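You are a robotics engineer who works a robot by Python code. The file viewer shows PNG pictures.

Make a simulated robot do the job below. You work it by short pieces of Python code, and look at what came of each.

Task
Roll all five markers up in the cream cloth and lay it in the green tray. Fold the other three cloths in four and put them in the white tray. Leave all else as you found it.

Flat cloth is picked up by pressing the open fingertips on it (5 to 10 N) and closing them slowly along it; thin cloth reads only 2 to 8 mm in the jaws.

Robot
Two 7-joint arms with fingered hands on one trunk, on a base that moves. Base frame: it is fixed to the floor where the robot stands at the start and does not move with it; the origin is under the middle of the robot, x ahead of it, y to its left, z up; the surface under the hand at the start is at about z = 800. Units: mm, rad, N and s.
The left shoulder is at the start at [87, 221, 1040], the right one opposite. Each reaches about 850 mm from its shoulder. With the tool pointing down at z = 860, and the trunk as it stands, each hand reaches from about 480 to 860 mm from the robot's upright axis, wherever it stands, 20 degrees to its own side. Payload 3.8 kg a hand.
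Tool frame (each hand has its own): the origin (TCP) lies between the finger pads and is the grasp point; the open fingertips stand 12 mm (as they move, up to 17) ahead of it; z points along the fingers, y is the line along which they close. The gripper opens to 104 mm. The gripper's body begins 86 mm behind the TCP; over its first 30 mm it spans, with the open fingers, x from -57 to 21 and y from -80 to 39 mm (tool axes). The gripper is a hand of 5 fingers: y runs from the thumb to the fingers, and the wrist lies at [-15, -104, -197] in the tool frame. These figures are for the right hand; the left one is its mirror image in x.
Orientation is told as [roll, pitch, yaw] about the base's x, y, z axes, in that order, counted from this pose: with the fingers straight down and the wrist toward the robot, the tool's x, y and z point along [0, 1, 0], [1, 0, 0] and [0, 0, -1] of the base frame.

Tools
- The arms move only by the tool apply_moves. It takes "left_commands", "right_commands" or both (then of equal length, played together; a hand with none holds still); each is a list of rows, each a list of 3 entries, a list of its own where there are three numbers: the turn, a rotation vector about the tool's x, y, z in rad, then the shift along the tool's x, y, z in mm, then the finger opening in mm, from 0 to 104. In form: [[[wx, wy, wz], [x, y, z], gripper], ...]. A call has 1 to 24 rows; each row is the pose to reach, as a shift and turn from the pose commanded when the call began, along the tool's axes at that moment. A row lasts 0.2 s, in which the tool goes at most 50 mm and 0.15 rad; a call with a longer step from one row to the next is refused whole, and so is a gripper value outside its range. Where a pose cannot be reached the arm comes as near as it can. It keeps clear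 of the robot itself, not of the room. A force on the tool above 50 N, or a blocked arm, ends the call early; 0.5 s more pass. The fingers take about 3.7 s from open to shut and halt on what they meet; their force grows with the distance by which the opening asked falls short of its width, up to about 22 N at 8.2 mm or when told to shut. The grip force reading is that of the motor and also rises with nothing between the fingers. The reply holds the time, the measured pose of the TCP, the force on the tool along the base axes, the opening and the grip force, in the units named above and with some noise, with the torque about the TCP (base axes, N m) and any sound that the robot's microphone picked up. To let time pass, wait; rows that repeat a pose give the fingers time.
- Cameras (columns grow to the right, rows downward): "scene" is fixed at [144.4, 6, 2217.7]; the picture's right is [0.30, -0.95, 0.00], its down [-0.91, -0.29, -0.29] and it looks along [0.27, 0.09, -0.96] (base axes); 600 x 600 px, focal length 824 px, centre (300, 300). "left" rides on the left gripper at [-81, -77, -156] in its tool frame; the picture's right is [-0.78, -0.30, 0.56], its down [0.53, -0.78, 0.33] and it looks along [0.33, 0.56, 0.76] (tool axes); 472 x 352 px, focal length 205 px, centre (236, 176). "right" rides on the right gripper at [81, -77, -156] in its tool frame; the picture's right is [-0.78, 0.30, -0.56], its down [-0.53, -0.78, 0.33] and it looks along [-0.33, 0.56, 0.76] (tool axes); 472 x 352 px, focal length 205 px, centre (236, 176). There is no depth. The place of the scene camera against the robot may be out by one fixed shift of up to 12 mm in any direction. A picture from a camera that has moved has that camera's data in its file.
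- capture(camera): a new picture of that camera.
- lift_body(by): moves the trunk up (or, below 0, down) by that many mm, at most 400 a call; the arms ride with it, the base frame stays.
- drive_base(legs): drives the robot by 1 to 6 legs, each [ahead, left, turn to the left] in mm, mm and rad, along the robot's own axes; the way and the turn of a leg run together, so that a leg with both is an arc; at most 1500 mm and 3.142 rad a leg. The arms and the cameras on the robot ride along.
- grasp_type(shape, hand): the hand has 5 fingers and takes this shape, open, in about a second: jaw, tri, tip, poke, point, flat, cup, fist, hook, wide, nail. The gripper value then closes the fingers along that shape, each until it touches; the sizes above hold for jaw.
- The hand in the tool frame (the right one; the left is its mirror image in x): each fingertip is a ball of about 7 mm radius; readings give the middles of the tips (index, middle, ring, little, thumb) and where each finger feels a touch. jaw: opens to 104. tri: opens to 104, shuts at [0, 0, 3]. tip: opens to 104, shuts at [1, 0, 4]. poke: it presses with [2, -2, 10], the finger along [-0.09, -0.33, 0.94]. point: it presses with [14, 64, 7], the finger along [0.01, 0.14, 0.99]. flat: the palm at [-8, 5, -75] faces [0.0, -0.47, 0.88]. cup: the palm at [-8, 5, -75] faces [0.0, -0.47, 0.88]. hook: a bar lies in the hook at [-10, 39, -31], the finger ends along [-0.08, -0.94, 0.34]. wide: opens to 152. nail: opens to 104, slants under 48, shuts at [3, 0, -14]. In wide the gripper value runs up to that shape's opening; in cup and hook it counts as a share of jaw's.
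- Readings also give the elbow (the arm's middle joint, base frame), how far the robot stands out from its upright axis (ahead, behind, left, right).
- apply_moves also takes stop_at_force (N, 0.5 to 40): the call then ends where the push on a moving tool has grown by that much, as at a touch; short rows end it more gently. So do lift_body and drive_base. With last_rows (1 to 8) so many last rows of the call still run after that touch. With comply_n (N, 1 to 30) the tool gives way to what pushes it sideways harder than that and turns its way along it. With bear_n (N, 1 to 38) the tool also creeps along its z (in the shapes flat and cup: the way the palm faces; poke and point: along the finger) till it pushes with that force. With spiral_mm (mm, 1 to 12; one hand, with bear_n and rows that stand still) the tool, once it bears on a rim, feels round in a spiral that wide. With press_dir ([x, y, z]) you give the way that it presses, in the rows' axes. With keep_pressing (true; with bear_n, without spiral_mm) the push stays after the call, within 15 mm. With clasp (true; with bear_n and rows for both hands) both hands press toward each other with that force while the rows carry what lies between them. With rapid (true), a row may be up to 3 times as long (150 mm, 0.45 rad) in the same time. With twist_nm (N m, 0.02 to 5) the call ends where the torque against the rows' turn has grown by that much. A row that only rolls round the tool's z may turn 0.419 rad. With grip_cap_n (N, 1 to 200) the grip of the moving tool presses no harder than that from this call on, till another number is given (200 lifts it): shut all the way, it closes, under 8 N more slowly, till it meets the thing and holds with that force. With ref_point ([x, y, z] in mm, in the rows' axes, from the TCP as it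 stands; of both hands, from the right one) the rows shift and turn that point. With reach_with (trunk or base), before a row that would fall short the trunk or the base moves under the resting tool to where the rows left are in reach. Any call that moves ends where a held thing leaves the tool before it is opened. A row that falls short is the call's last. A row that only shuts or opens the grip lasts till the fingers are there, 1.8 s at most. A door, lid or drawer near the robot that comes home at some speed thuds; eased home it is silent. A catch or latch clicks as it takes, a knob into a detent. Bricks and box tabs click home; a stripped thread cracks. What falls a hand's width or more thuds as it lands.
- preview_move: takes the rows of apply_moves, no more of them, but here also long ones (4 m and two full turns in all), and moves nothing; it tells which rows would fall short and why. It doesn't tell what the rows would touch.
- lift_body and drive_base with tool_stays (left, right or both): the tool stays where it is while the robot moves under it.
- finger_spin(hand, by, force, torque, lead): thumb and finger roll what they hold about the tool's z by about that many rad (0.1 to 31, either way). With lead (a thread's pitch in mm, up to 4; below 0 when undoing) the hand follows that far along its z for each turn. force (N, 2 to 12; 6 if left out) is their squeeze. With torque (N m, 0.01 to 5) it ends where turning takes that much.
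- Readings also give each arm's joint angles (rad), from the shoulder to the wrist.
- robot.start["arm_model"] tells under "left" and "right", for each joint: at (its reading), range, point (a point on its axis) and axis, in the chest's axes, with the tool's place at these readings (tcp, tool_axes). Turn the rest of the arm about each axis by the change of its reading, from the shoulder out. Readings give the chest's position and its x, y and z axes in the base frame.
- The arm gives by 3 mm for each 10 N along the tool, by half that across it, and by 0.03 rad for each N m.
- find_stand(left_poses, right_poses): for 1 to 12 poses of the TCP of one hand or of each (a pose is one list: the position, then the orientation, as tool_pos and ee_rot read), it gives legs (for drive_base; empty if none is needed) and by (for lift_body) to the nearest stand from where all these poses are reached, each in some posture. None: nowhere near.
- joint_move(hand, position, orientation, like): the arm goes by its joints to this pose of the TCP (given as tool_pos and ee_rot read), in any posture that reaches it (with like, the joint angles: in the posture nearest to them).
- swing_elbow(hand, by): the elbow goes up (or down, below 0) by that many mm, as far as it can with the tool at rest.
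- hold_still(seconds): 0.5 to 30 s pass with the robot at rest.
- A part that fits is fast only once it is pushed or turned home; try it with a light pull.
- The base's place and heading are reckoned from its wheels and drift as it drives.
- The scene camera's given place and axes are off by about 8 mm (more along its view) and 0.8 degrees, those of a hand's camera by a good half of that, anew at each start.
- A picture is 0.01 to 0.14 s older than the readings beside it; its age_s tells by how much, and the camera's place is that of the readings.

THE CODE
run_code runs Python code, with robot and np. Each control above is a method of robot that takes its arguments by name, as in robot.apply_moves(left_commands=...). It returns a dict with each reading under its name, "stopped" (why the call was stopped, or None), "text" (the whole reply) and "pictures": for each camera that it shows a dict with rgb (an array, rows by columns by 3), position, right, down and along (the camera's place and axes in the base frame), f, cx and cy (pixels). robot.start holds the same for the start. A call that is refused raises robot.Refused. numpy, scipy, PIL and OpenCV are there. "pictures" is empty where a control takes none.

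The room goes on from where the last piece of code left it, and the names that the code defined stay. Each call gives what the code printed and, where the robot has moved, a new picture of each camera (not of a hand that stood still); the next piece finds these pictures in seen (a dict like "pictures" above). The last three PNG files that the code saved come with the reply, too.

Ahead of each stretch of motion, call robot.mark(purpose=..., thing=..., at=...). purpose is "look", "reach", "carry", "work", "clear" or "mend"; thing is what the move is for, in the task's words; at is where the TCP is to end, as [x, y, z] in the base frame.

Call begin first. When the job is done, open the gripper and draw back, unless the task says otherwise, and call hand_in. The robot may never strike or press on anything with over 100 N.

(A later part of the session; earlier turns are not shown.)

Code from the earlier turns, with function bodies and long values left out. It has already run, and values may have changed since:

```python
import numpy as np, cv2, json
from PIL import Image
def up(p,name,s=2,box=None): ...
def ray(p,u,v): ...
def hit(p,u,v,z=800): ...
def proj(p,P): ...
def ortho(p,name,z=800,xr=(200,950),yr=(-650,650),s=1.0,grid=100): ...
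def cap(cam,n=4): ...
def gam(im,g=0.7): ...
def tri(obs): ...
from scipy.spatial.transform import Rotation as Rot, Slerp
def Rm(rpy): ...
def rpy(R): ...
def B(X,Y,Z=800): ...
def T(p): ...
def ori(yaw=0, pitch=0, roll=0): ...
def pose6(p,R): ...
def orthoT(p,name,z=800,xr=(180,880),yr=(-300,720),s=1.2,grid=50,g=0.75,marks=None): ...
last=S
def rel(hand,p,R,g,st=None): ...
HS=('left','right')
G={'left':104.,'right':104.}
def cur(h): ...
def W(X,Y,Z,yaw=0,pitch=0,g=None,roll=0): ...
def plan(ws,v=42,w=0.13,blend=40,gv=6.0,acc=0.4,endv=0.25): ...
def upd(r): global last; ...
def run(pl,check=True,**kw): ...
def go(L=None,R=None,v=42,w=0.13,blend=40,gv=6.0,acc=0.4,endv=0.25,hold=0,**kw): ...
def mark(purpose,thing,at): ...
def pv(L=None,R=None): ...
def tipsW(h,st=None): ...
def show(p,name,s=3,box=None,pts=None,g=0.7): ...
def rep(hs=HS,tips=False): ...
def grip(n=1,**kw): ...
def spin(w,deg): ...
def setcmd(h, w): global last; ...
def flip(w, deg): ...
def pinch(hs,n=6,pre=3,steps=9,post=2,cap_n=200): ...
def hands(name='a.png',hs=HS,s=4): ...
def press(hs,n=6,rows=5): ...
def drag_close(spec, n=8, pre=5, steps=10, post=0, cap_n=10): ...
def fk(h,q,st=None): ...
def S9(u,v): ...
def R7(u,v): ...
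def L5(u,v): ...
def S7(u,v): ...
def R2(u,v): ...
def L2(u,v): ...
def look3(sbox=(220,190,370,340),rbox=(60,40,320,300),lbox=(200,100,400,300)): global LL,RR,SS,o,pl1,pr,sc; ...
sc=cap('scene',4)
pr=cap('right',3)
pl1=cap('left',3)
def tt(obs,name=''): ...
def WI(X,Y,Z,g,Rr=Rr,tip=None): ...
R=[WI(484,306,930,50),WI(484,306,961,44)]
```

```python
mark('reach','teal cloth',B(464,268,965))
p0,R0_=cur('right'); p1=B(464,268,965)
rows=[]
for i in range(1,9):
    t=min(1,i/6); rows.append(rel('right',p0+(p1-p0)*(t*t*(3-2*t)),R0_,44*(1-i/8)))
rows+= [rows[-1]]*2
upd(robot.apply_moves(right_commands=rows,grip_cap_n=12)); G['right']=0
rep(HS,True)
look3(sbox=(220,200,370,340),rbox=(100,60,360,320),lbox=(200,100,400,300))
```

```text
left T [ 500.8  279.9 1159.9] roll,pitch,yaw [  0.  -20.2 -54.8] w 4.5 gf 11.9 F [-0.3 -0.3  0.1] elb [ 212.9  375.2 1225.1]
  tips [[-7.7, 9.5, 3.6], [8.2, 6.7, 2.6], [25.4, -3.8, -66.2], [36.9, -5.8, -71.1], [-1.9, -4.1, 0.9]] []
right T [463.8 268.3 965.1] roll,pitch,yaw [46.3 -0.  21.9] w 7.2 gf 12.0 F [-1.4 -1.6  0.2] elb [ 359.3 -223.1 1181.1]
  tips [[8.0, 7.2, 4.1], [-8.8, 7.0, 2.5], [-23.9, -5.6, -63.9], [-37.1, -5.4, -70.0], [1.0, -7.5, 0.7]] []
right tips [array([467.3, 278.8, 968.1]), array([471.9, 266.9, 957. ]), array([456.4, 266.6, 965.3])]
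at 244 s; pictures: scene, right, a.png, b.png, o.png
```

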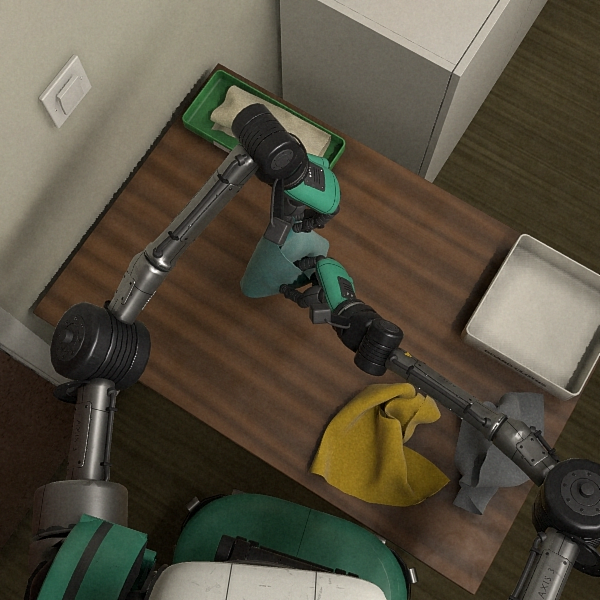

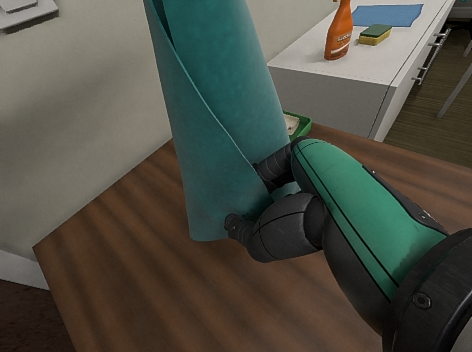

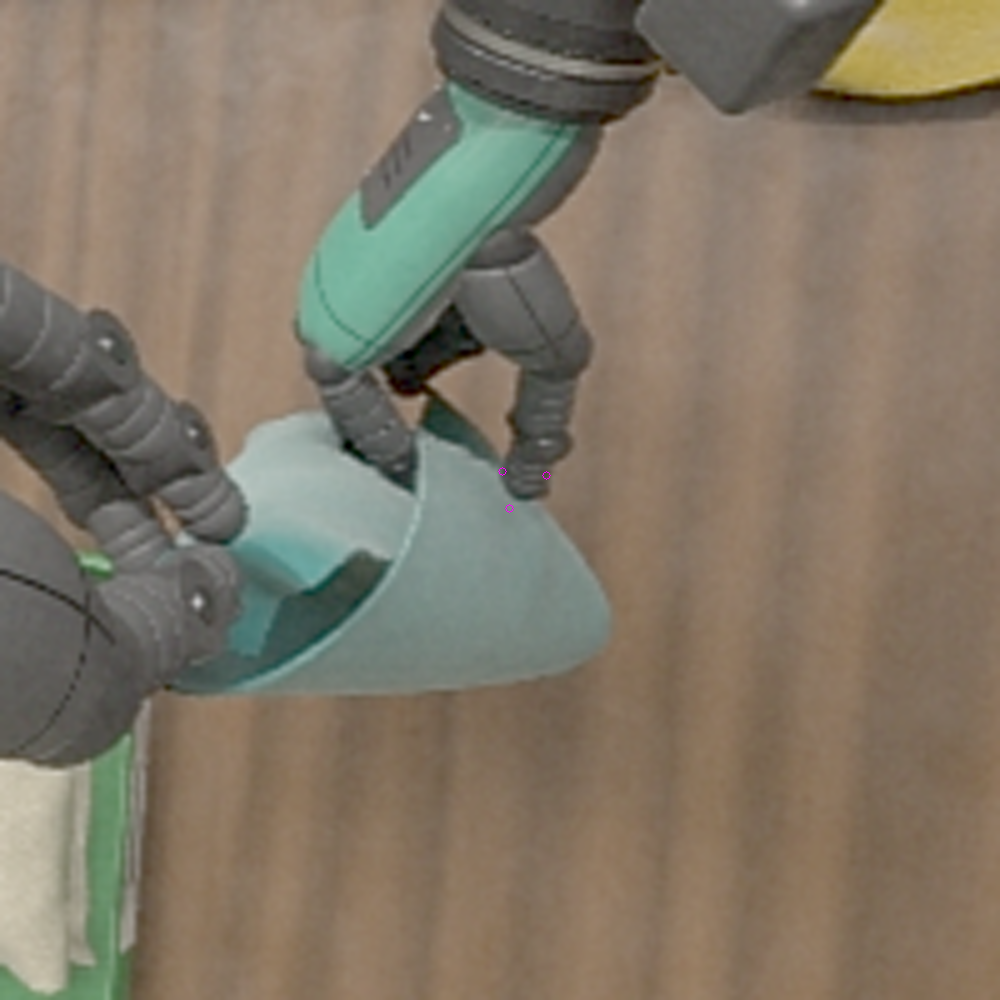

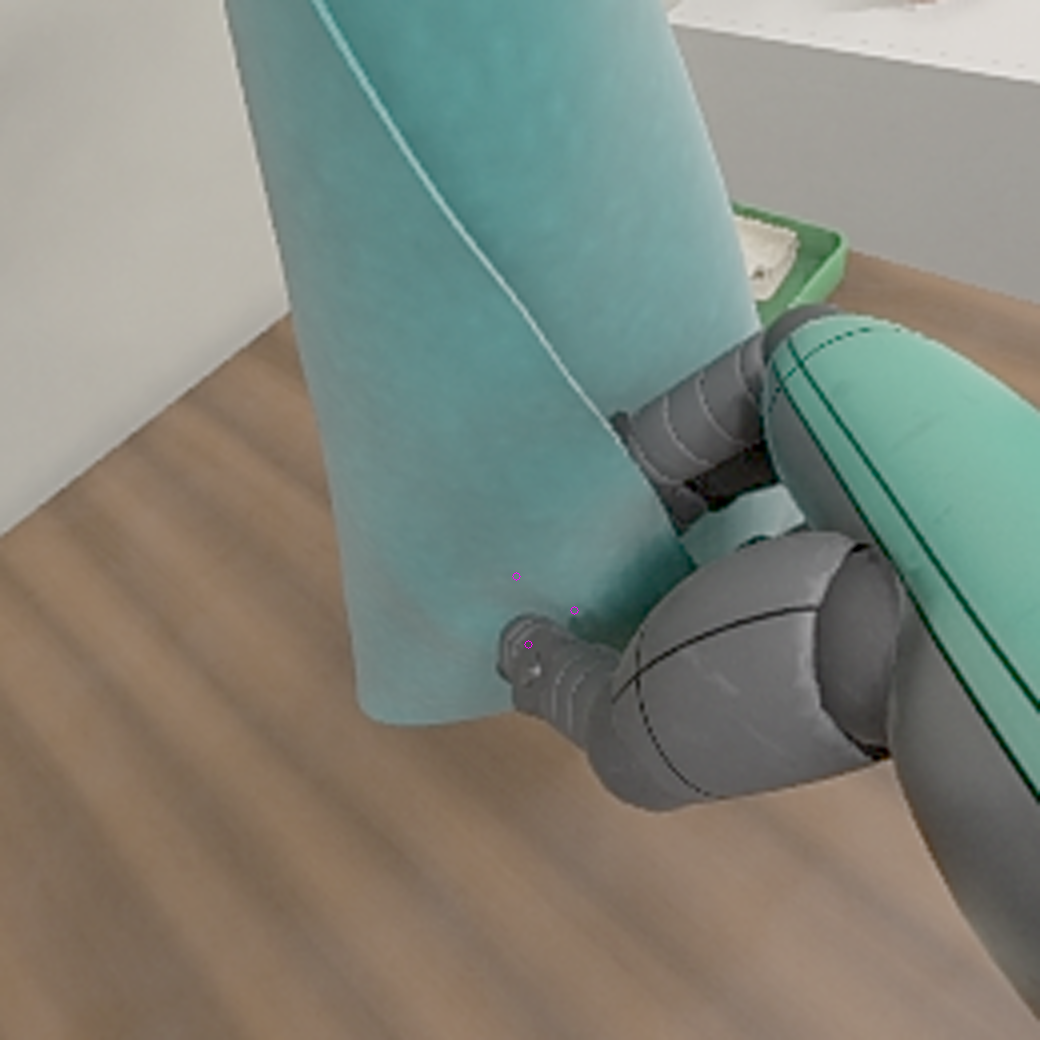

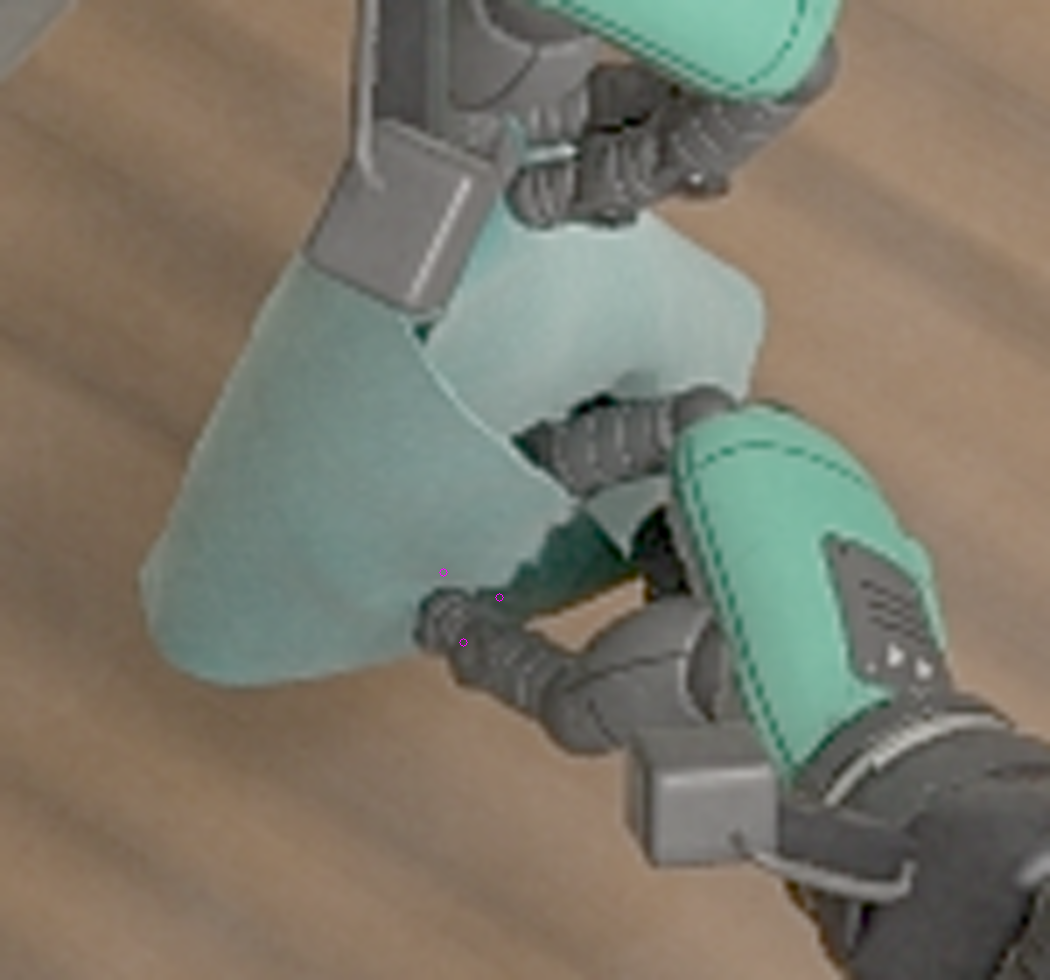

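```python
def arc_pair(pl0,pr0,pl1,pr1,ts,dist):
    out=[]
    for t,d in zip(ts,dist):
        c=(np.array(pl0)+pr0)/2*(1-t)+(np.array(pl1)+pr1)/2*t
        u0=np.array(pl0,float)-pr0; u1=np.array(pl1,float)-pr1; u0/=np.linalg.norm(u0); u1/=np.linalg.norm(u1)
        a=np.arccos(np.clip(u0@u1,-1,1)); u=(np.sin((1-t)*a)*u0+np.sin(t*a)*u1)/np.sin(a)
        out.append((c+u*d/2,c-u*d/2))
    return out
ts=[.25,.5,.75,1]
ap=arc_pair((501,280,1160),(464,268,965),(400,398,1100),(400,203,1100),ts,[188,185,188,195])
L=[W(*a,-55-40*t,-20+12*t) for (a,b),t in zip(ap,ts)]
R=[W(*b,22-2*t,-12*t,None,46-56*t) for (a,b),t in zip(ap,ts)]
print([(np.round(a),np.round(b)) for a,b in ap])
pv(L,R)
for yaw in (-90,-100,-110):
    for X in (400,450,480):
        print(yaw,X,end=' '); pv(L=[W(X,400,830,yaw,0)])
```

```text
[(array([ 478.,  320., 1156.]), array([446., 241., 988.])), (array([ 453.,  355., 1144.]), array([ 429.,  220., 1019.])), (array([ 427.,  381., 1125.]), array([ 414.,  206., 1057.])), (array([ 400.,  398., 1100.]), array([ 400.,  203., 1100.]))]
every row is in reach
-90 400 every row is in reach
-90 450 every row is in reach
-90 480 left hand would fall short: row 1 (row 1: the arm is stretched; short by 32.0 mm and 0.07 rad; the last pose is in reach with the trunk moved by -150.0 mm; with reach_with the robot looks for a place from which the rows are in reach)
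-100 400 every row is in reach
-100 450 left hand would fall short: row 1 (row 1: the arm is stretched; short by 12.0 mm and 0.035 rad; the last pose is in reach with the trunk moved by -100.0 mm; with reach_with the robot looks for a place from which the rows are in reach)
-100 480 left hand would fall short: row 1 (row 1: the arm is stretched; short by 51.0 mm and 0.122 rad; the last pose is in reach with the trunk moved by -150.0 mm; with reach_with the robot looks for a place from which the rows are in reach)
-110 400 every row is in reach
-110 450 left hand would fall short: row 1 (row 1: the arm is stretched; short by 31.0 mm and 0.087 rad; the last pose is in reach with the trunk moved by -150.0 mm; with reach_with the robot looks for a place from which the rows are in reach)
-110 480 left hand would fall short: row 1 (row 1: the arm is stretched; short by 70.0 mm and 0.192 rad; the last pose is in reach with the trunk moved by -200.0 mm; with reach_with the robot looks for a place from which the rows are in reach)
at 244 s; pictures: scene
```

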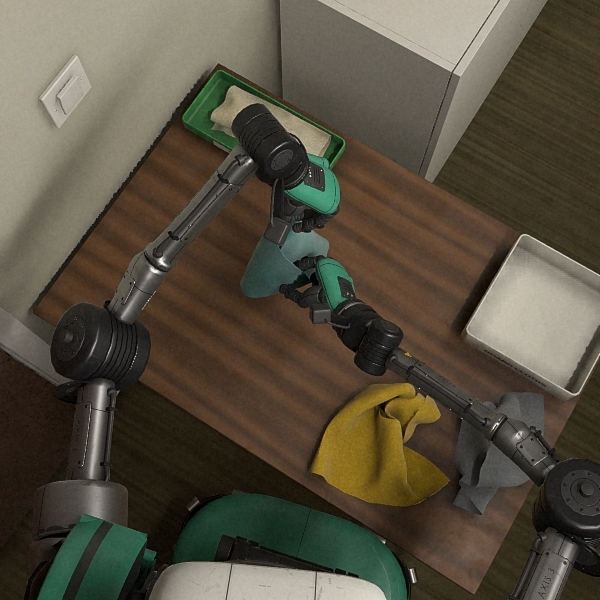

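```python
ap=arc_pair((501,280,1160),(464,268,965),(440,398,1095),(440,203,1095),ts,[188,185,188,195])
L=[W(*a,-55-38*t,-20+12*t) for (a,b),t in zip(ap,ts)]
R=[W(*b,22-2*t,-12*t,None,46-56*t) for (a,b),t in zip(ap,ts)]
pv(L,R)
mark('work','teal cloth',B(440,203,1095))
go(L=L,R=R,v=22,w=0.09,blend=20)
rep()
```

```text
every row is in reach
left T [ 439.3  397.7 1095.3] roll,pitch,yaw [  0.   -8.1 -92.9] w 3.9 gf 11.7 F [-0.  -1.9  0.5] elb [ 144.3  447.6 1209. ]
right T [ 439.6  203.3 1095.2] roll,pitch,yaw [-10.4 -12.   20. ] w 5.7 gf 12.1 F [ 0.2  1.3 -1.1] elb [ 343.  -124.1 1349.1]
at 248 s; pictures: scene, right, left
```

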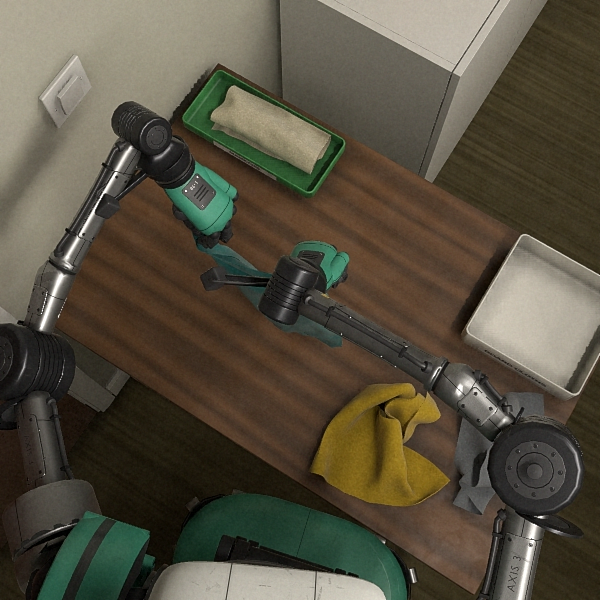

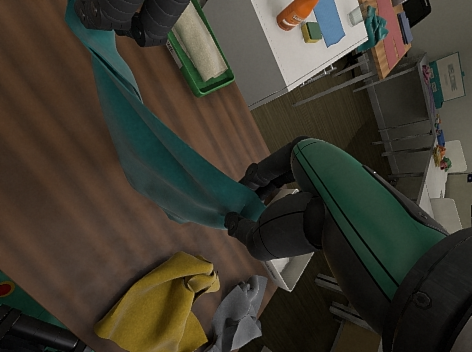

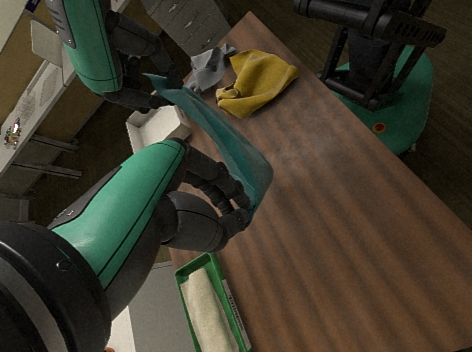

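```python
def look(sbox=(150,170,380,400),ss=4,g=0.55):
    global sc,pr,pl1,SS,RR,LL
    sc=cap('scene',4); pr=cap('right',3); pl1=cap('left',3)
    show(pl1,'a.png',2.5,None,None,g=g); show(pr,'b.png',2.5,None,None,g=g); show(sc,'o.png',ss,sbox,None,g=g)
    SS=lambda u,v:(sc,sbox[0]+u/ss,sbox[1]+v/ss); RR=lambda u,v:(pr,u/2.5,v/2.5); LL=lambda u,v:(pl1,u/2.5,v/2.5)
look()
```

```text
at 250 s; pictures: a.png, b.png, o.png
```

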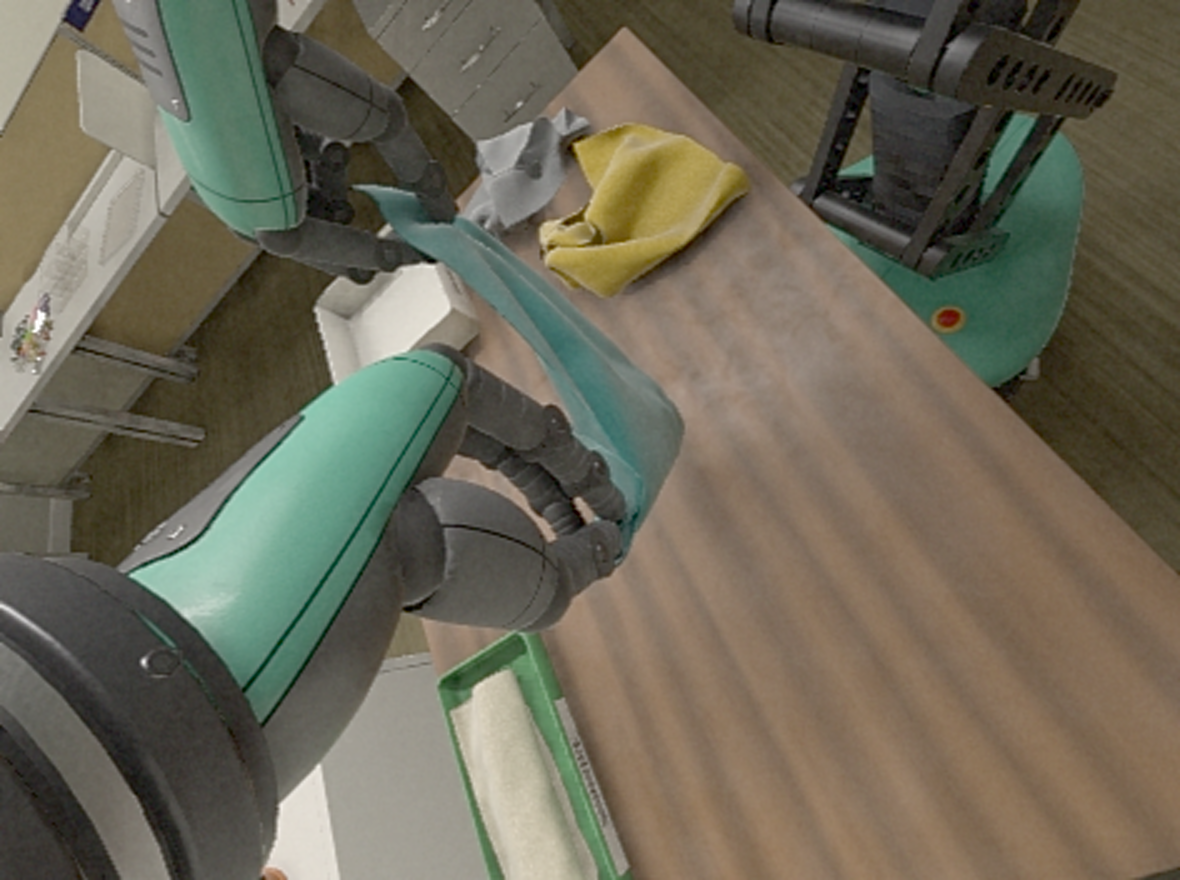

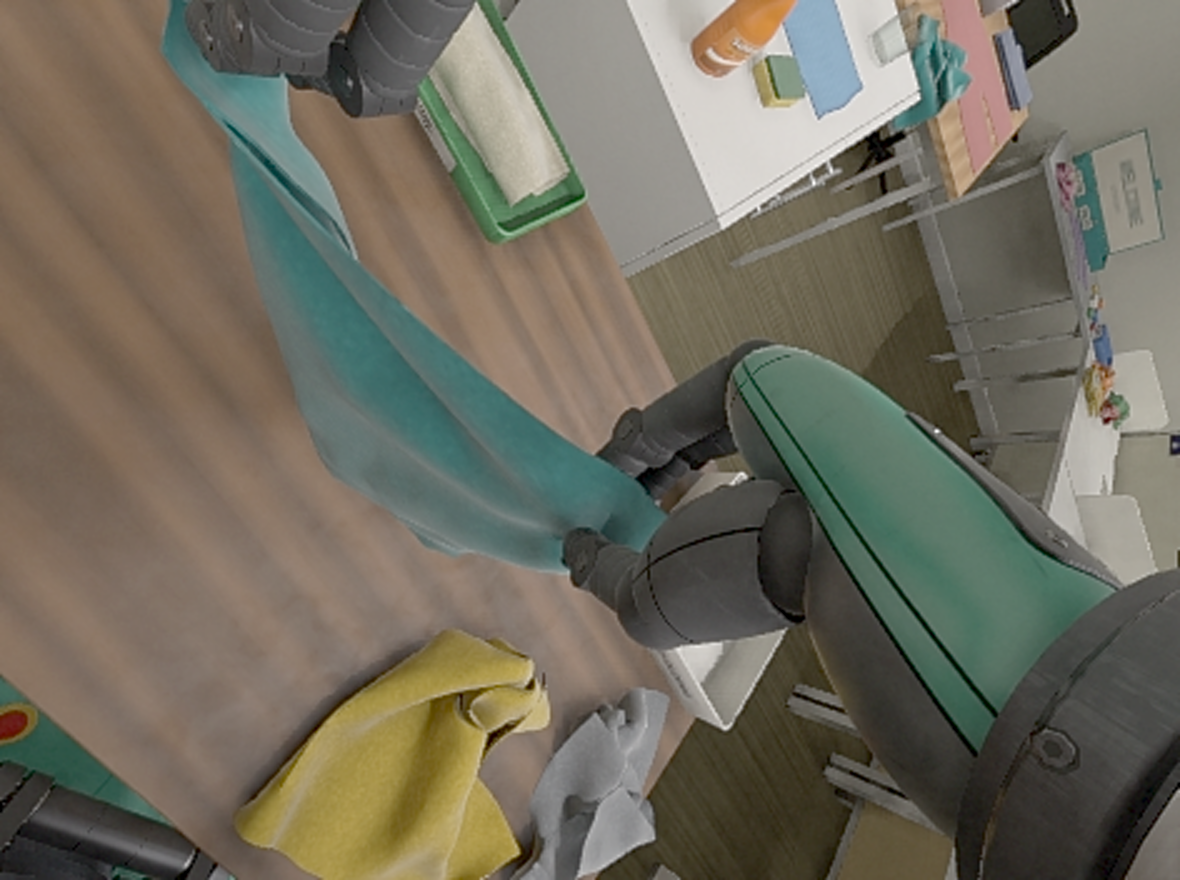

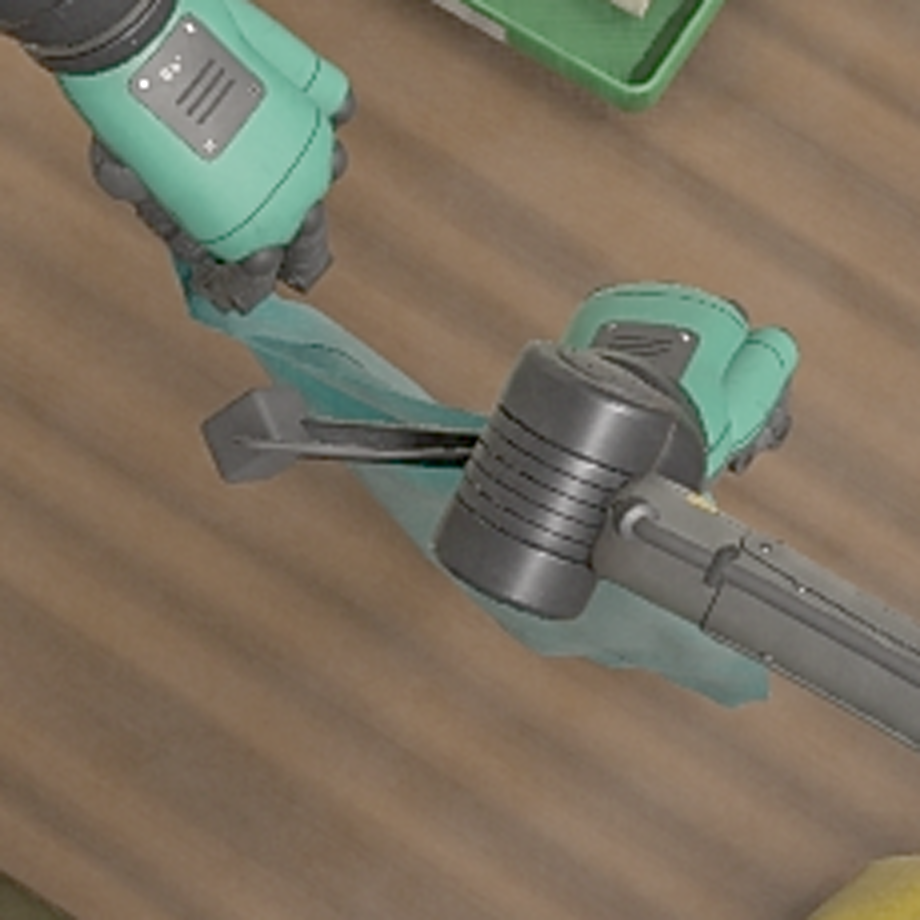

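```python
show(pr,'b.png',5,(40,0,290,240),None,g=0.5); show(pl1,'a.png',6,(130,60,290,240),None,g=0.5)
for z in (830,850,870,900):
    print(z,'right-bottom',T(hit(*SS(766,700),z)),T(hit(*SS(766,668),z)),T(hit(*RR(445,552),z)),'| left-bottom',T(hit(*RR(358,258),z)),T(hit(*RR(330,470),z)),T(hit(*LL(683,425),z)))
tt([RR(330,470),LL(683,425)],'bulge')
print(last['text'])
```

```text
830 right-bottom [459.8 158.3 830. ] [472.  165.7 830. ] [457.9 141.7 830. ] | left-bottom [536.4 373.3 830. ] [426.3 249.  830. ] [435.6 265.8 830. ]
850 right-bottom [455.2 156.6 850. ] [467.2 163.9 850. ] [453.1 148.8 850. ] | left-bottom [527.9 369.2 850. ] [423.1 250.9 850. ] [432.2 274.6 850. ]
870 right-bottom [450.6 155.  870. ] [462.4 162.1 870. ] [448.3 155.8 870. ] | left-bottom [519.3 365.2 870. ] [419.8 252.8 870. ] [428.7 283.4 870. ]
900 right-bottom [443.6 152.4 900. ] [455.2 159.4 900. ] [441.1 166.4 900. ] | left-bottom [506.5 359.1 900. ] [414.9 255.7 900. ] [423.6 296.7 900. ]
bulge [439.1 244.4 781. ] [array([ 2.1, -1.4]), array([ 1.6, -1. ])]
clock: 247.5
left_tool_pos: [524.9, 275.0, 1095.3]
left_ee_rot: [0.0, 0.141, -1.875]
left_contact_force: [-0.5, -1.8, 0.5]
left_ft_torque: [0.01, -0.04, 0.02]
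left_gripper_width: 3.9
left_grip_force: 11.7
left_shape: tri
left_fingertips: [[-8.7, 8.3, 3.9], [8.2, 6.7, 2.6], [25.4, -3.8, -66.2], [36.9, -5.8, -71.1], [-1.9, -4.1, 0.9]]
left_joint angles: [1.314, 0.723, -0.871, 1.136, 1.669, -1.887, -1.44]
left_elbow: [251.8, 397.2, 1209.0]
right_tool_pos: [476.5, 86.8, 1095.2]
right_ee_rot: [-0.182, 0.209, 0.096]
right_contact_force: [0.5, 1.2, -1.1]
right_ft_torque: [0.04, -0.01, -0.03]
right_gripper_width: 5.7
right_grip_force: 12.1
right_shape: tri
right_fingertips: [[8.0, 7.2, 4.1], [-9.3, 6.7, 2.1], [-25.1, -4.1, -66.1], [-36.7, -4.9, -69.8], [2.1, -6.2, 1.2]]
right_joint angles: [1.948, 0.045, -1.805, 1.419, 1.466, -1.419, 1.206]
right_elbow: [301.0, -206.0, 1349.1]
left joints allow a turn about the tool's z of: [1.396, -2.793]
right joints allow a turn about the tool's z of: [1.047, -1.92]
trunk travel left (down, up): [-332.0, 125.0]
robot x, y, heading: [-3.1, 0.6, 0.0]
stands out: [620.0, 330.0, 470.0, 290.0]
chest position: [-17.4, -0.0, 1260.8]
chest axes: [[0.9991, -0.0001, -0.0427], [0.0001, 1.0, 0.0], [0.0427, 0.0, 0.9991]]
at 250 s; pictures: b.png, a.png
```

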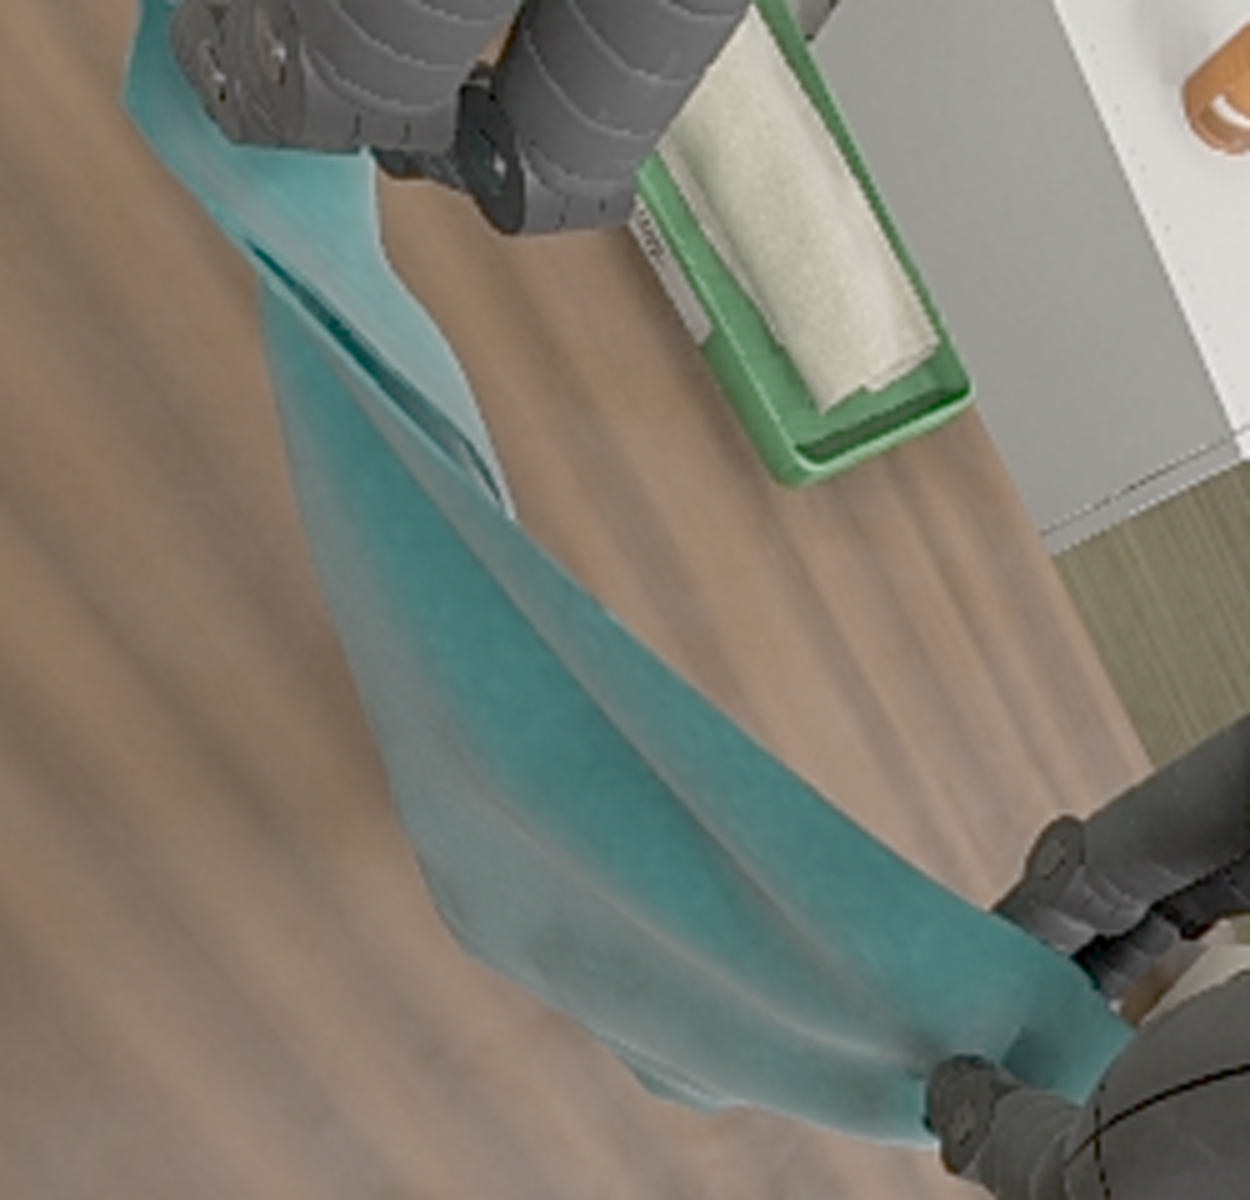

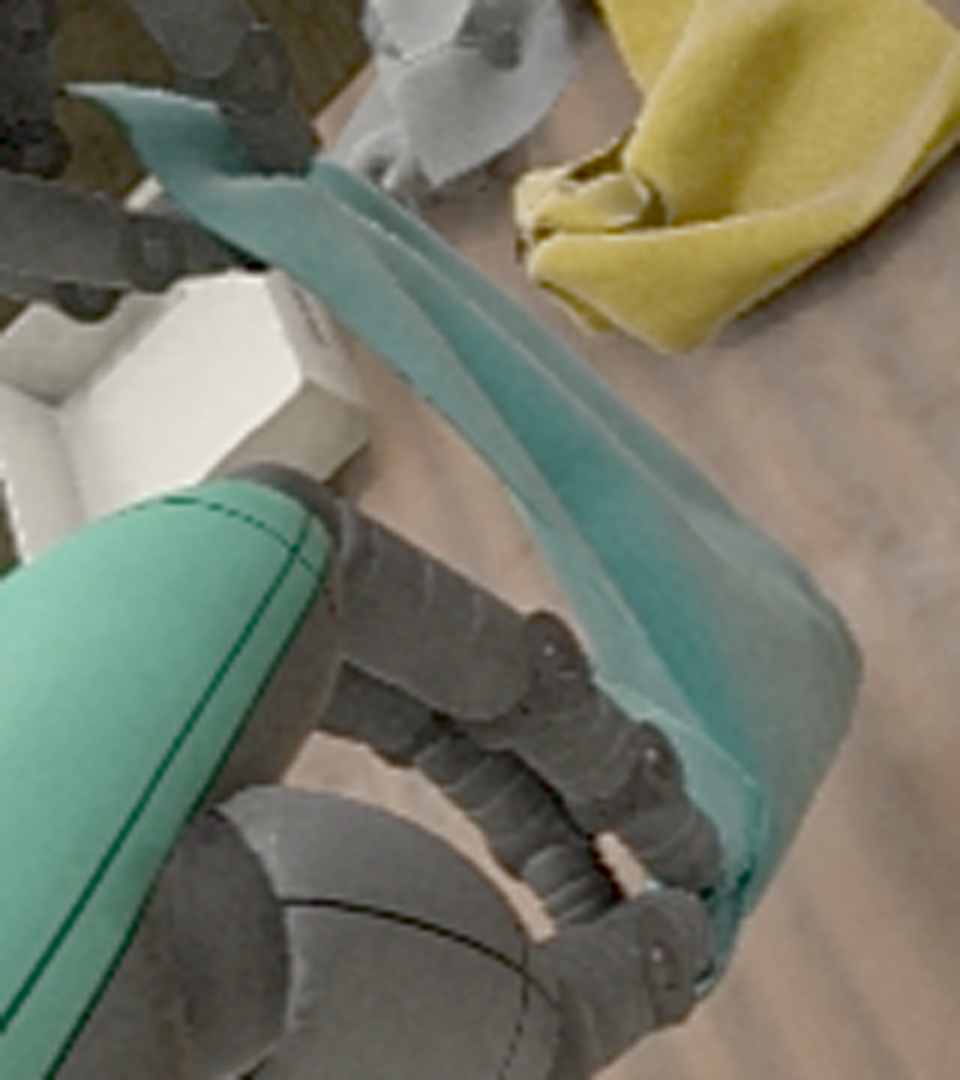

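```python
def overlay(p,name,polys,s=2.5,box=None,g=0.55):
    im=show(p,None,s,box,None,g); x0,y0=(box[:2] if box else (0,0))
    for poly,c in polys:
        pts=[]
        for a,b in zip(poly[:-1],poly[1:]):
            for t in np.linspace(0,1,12): pts.append((proj(p,B(*(np.array(a)*(1-t)+np.array(b)*t)))-[x0,y0])*s)
        cv2.polylines(im,[np.array(pts).astype(np.int32)],False,c,1)
    Image.fromarray(im).save(name)
sq=[(440,430,1100),(440,430,850),(440,160,850),(440,175,1110),(440,430,1100)]
mid=[(440,295,1100),(440,295,850)]; hh=[(440,430,975),(440,165,975)]
for p,n,s,b in ((pr,'b.png',3,(0,0,340,300)),(pl1,'a.png',4,(120,40,370,280)),(sc,'o.png',5,(170,200,370,380))):
    overlay(p,n,[(sq,(255,0,255)),(mid,(255,255,0)),(hh,(255,255,0))],s,b)
print(T(pr['position']),T(pl1['position']))
```

```text
[ 358.1  288.8 1246.6] [ 362.   456.2 1260.8]
at 250 s; pictures: b.png, a.png, o.png
```

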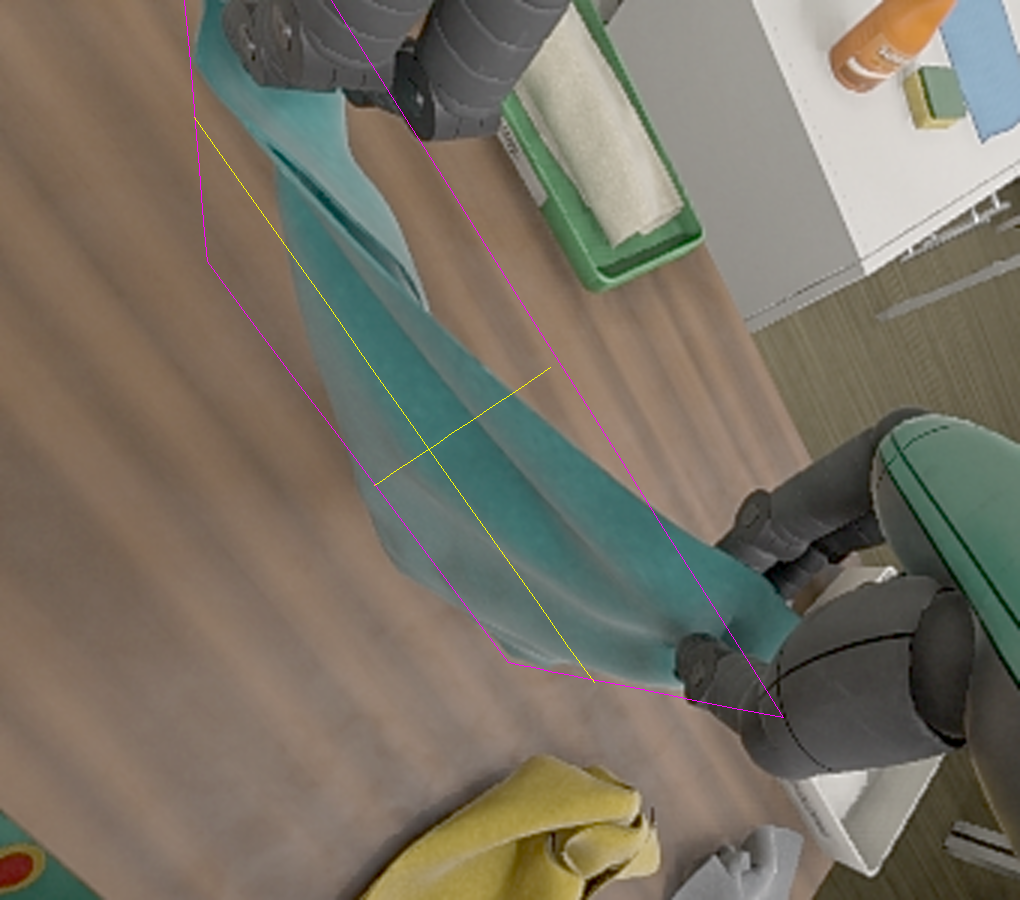

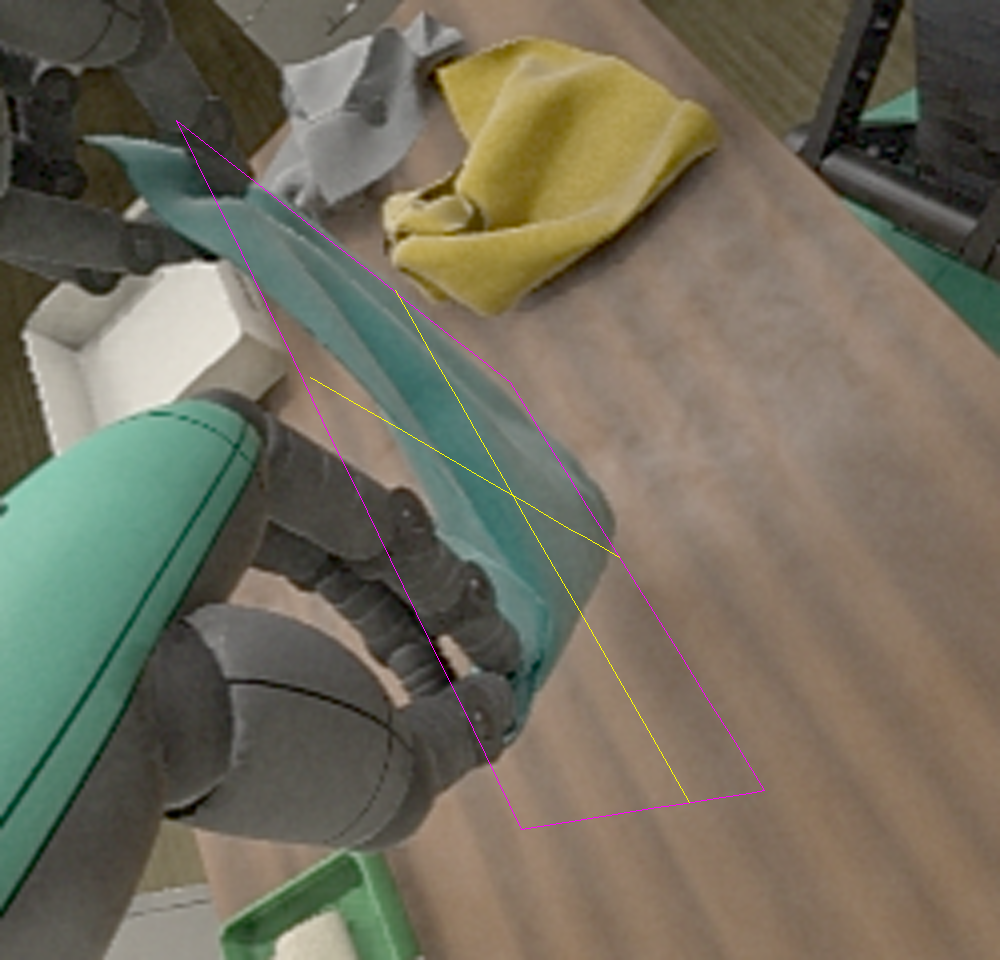

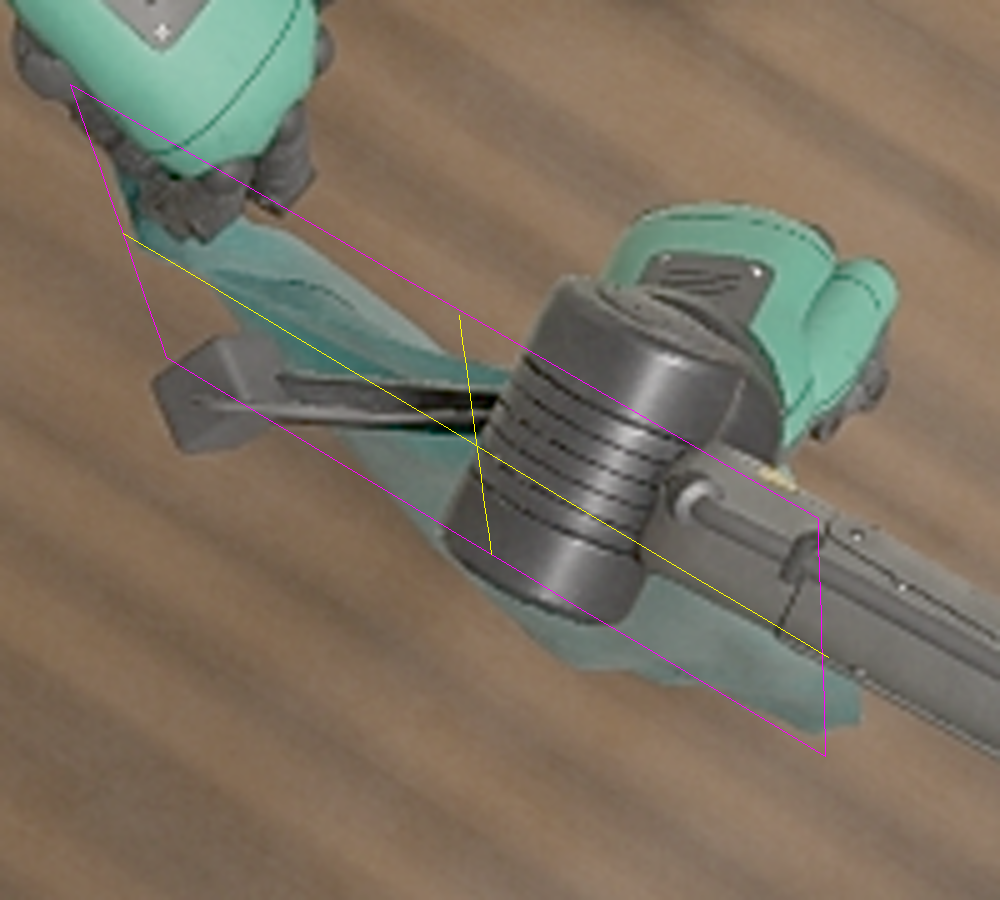

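```python
def O(yaw,tilt=0,tdir=0):
    # hand yawed, then leaned so that the fingers point toward table direction tdir
    d=B(np.cos(np.radians(tdir)),np.sin(np.radians(tdir)),0); ax=np.cross([0,0,-1.],d)
    return Rot.from_rotvec(ax*np.radians(tilt)).as_matrix()@ori(yaw,0,0)
def WO(X,Y,Z,yaw,tilt=0,tdir=0,g=None): return (B(X,Y,Z),O(yaw,tilt,tdir),g)
def parts(h,w):
    p,R=w[0],w[1]; sx=1 if h=='right' else -1
    return dict(wrist=T(p+R@np.array([-15*sx,-104,-197])),cam=T(p+R@np.array([81*sx,-77,-156])))
print(robot.start['arm_model']['left'].keys() if isinstance(robot.start['arm_model']['left'],dict) else robot.start['arm_model']['left'])
am=robot.start['arm_model']
for h in HS: print(h,[j['range'] for j in am[h]['joints']] if 'joints' in am[h] else am[h])
for yawE,tl in ((55,25),(70,25),(90,25),(70,35)):
    ys=np.linspace(-93,yawE,6)[1:]; t_=np.linspace(0,1,6)[1:]
    L=[WO(440+40*t,398-15*t,1095-15*t,y,tl*min(1,2*t),-130) for y,t in zip(ys,t_)]
    R=[W(440-60*t,203+8*t,1095-15*t,20-25*t,-12,None,-10+10*t) for t in t_]
    print(yawE,tl,parts('left',L[-1]),parts('right',R[-1])); pv(L,R)
```

```text
dict_keys(['at', 'range', 'point', 'axis', 'slides', 'tcp', 'tool_axes'])
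left {'at': [0.54995, 1.21841, 0.29985, 2.21517, 1.24913, -1.69419, 0.50667], 'range': [[-1.15192, 2.96706], [-0.40143, 2.56563], [-2.56563, 2.56563], [0.03491, 2.51327], [-2.86234, 2.86234], [-2.00713, 2.00713], [-3.00197, 3.00197]], 'point': [[39.6, 152.0, 0.2], [39.6, 221.0, 0.2], [55.4, 303.3, -25.6], [112.1, 498.1, -63.9], [173.0, 471.5, 22.5], [268.2, 363.9, 193.1], [312.1, 364.1, 159.9]], 'axis': [[0.0, -1.0, -0.0001], [0.8524, 0.0, 0.5229], [-0.1804, -0.9386, 0.2941], [0.7207, -0.3296, -0.6099], [-0.4268, 0.4824, -0.765], [-0.2906, -0.8742, -0.3891], [-0.7974, -0.0036, 0.6035]], 'slides': [False, False, False, False, False, False, False], 'tcp': [422.7, 349.7, 31.9], 'tool_axes': [[-0.0026, 1.0, 0.0025], [0.9618, 0.0018, 0.2737], [0.2737, 0.0031, -0.9618]]}
right {'at': [1.93313, 0.61453, -1.17583, 1.73154, 1.13656, -1.69, 0.99606], 'range': [[-1.15192, 2.96706], [-0.40143, 2.56563], [-2.56563, 2.56563], [0.03491, 2.51327], [-2.86234, 2.86234], [-2.00713, 2.00713], [-3.00197, 3.00197]], 'point': [[39.6, -152.2, 0.2], [39.6, -221.2, 0.2], [106.5, -271.7, 25.6], [273.4, -367.2, 101.0], [322.0, -292.7, 164.0], [374.2, -106.1, 274.5], [417.8, -106.3, 241.0]], 'axis': [[0.0, -1.0, -0.0001], [0.3547, 0.0001, -0.935], [0.7639, -0.5766, 0.2898], [-0.5348, -0.3145, 0.7843], [0.2342, 0.8366, 0.4952], [0.5115, -0.5392, 0.6691], [0.793, -0.0036, -0.6092]], 'slides': [False, False, False, False, False, False, False], 'tcp': [527.5, -92.1, 112.1], 'tool_axes': [[-0.0003, 1.0, -0.0063], [0.9638, 0.002, 0.2667], [0.2667, -0.006, -0.9638]]}
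55 25 {'wrist': array([ 467.9,  377.7, 1302.9]), 'cam': array([ 548.8,  329. , 1250.8])} {'wrist': array([ 318.2,  201.4, 1294.3]), 'cam': array([ 344.3,  295.4, 1248.6])}
every row is in reach
70 25 {'wrist': array([ 490. ,  361.6, 1302. ]), 'cam': array([ 574.8,  336.6, 1240.3])} {'wrist': array([ 318.2,  201.4, 1294.3]), 'cam': array([ 344.3,  295.4, 1248.6])}
every row is in reach
90 25 {'wrist': array([ 523.9,  349.2, 1296.3]), 'cam': array([ 603.8,  357. , 1224.3])} {'wrist': array([ 318.2,  201.4, 1294.3]), 'cam': array([ 344.3,  295.4, 1248.6])}
left hand would fall short: row 5 (row 5: joint 6 at its end (1 is at the shoulder); short by 5.0 mm and 2.653 rad; another posture of the arm reaches the last pose; with reach_with the robot looks for a place from which the rows are in reach)
70 35 {'wrist': array([ 514.9,  391.2, 1300.4]), 'cam': array([ 592.5,  357.7, 1233.4])} {'wrist': array([ 318.2,  201.4, 1294.3]), 'cam': array([ 344.3,  295.4, 1248.6])}
every row is in reach
at 250 s; pictures: scene
```

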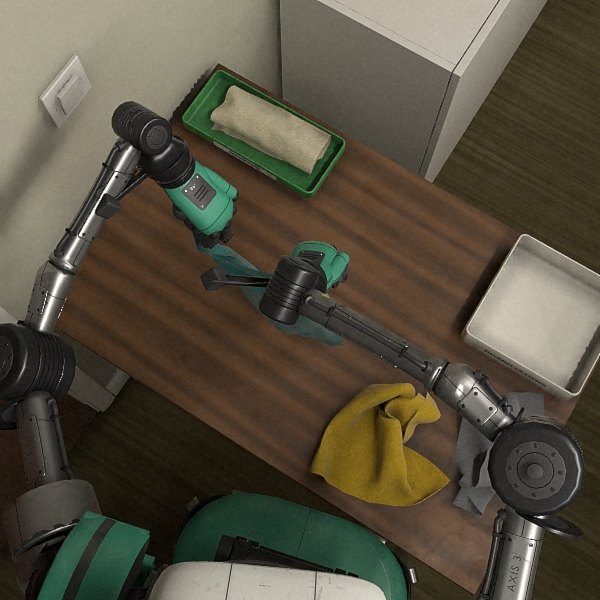

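```python
def clear_check(L,R):
    for a,b in zip(L,R):
        pa,pb=parts('left',a),parts('right',b)
        def sd(p,q0,q1):
            t=np.clip((p-q0)@(q1-q0)/((q1-q0)@(q1-q0)),0,1); return np.linalg.norm(p-q0-t*(q1-q0))
        print('span %.0f cam-cam %.0f Lcam-Rhand %.0f Rcam-Lhand %.0f wrists %.0f'%(np.linalg.norm(a[0]-b[0]),np.linalg.norm(pa['cam']-pb['cam']),sd(pa['cam'],T(b[0]),pb['wrist']),sd(pb['cam'],T(a[0]),pa['wrist']),np.linalg.norm(pa['wrist']-pb['wrist'])))
t_=np.linspace(0,1,9)[1:]; ys=-93+163*t_
sm=lambda t:min(1,t*1.8)
L=[WO(440+40*sm(t),398-12*sm(t),1095-10*t,y,8+22*sm(t),-100-25*sm(t)) for y,t in zip(ys,t_)]
R=[W(440-60*sm(t),203+10*sm(t),1095-10*t,20-15*t,-12,None,-10+18*sm(t)-10*max(0,t-0.6)/0.4) for t in t_]
clear_check(L,R); pv(L,R)
print(np.round(np.degrees(Rot.from_matrix(cur('left')[1].T@L[0][1]).as_rotvec())))
```

```text
span 191 cam-cam 195 Lcam-Rhand 283 Rcam-Lhand 211 wrists 359
span 190 cam-cam 173 Lcam-Rhand 259 Rcam-Lhand 221 wrists 365
span 192 cam-cam 157 Lcam-Rhand 238 Rcam-Lhand 227 wrists 361
span 197 cam-cam 163 Lcam-Rhand 232 Rcam-Lhand 232 wrists 353
span 200 cam-cam 177 Lcam-Rhand 233 Rcam-Lhand 221 wrists 329
span 200 cam-cam 194 Lcam-Rhand 235 Rcam-Lhand 196 wrists 290
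span 200 cam-cam 224 Lcam-Rhand 252 Rcam-Lhand 183 wrists 264
span 200 cam-cam 257 Lcam-Rhand 278 Rcam-Lhand 185 wrists 255
every row is in reach
[-20.  -6. -20.]
at 250 s; pictures: scene
```

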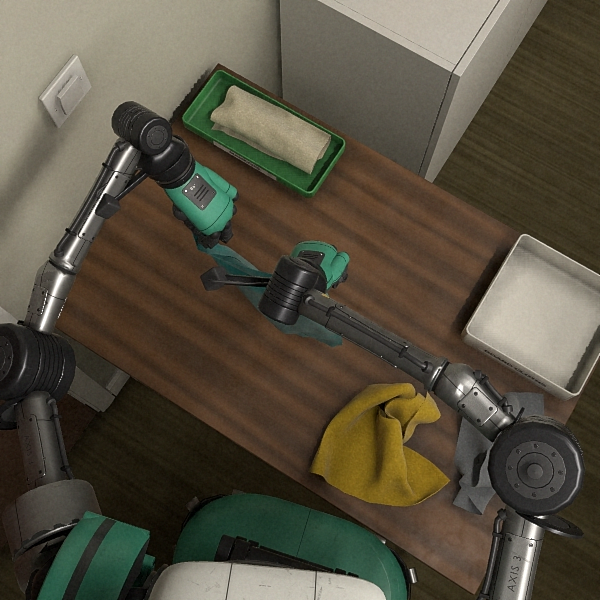

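```python
mark('mend','teal cloth',L[-1][0])
go(L=L,R=R,v=25,w=0.14,blend=20)
rep()
```

```text
left T [ 479.7  385.9 1085.4] roll,pitch,yaw [  8.6 -29.1  72. ] w 3.6 gf 12.5 F [-0.6 -0.2 -0.2] elb [ 176.6  422.9 1232.9]
right T [ 379.9  212.4 1085. ] roll,pitch,yaw [ -1.9 -12.3   5. ] w 4.5 gf 11.7 F [-0.3 -0.4 -0.7] elb [ 343.5 -126.2 1350.1]
at 256 s; pictures: scene, right, left
```

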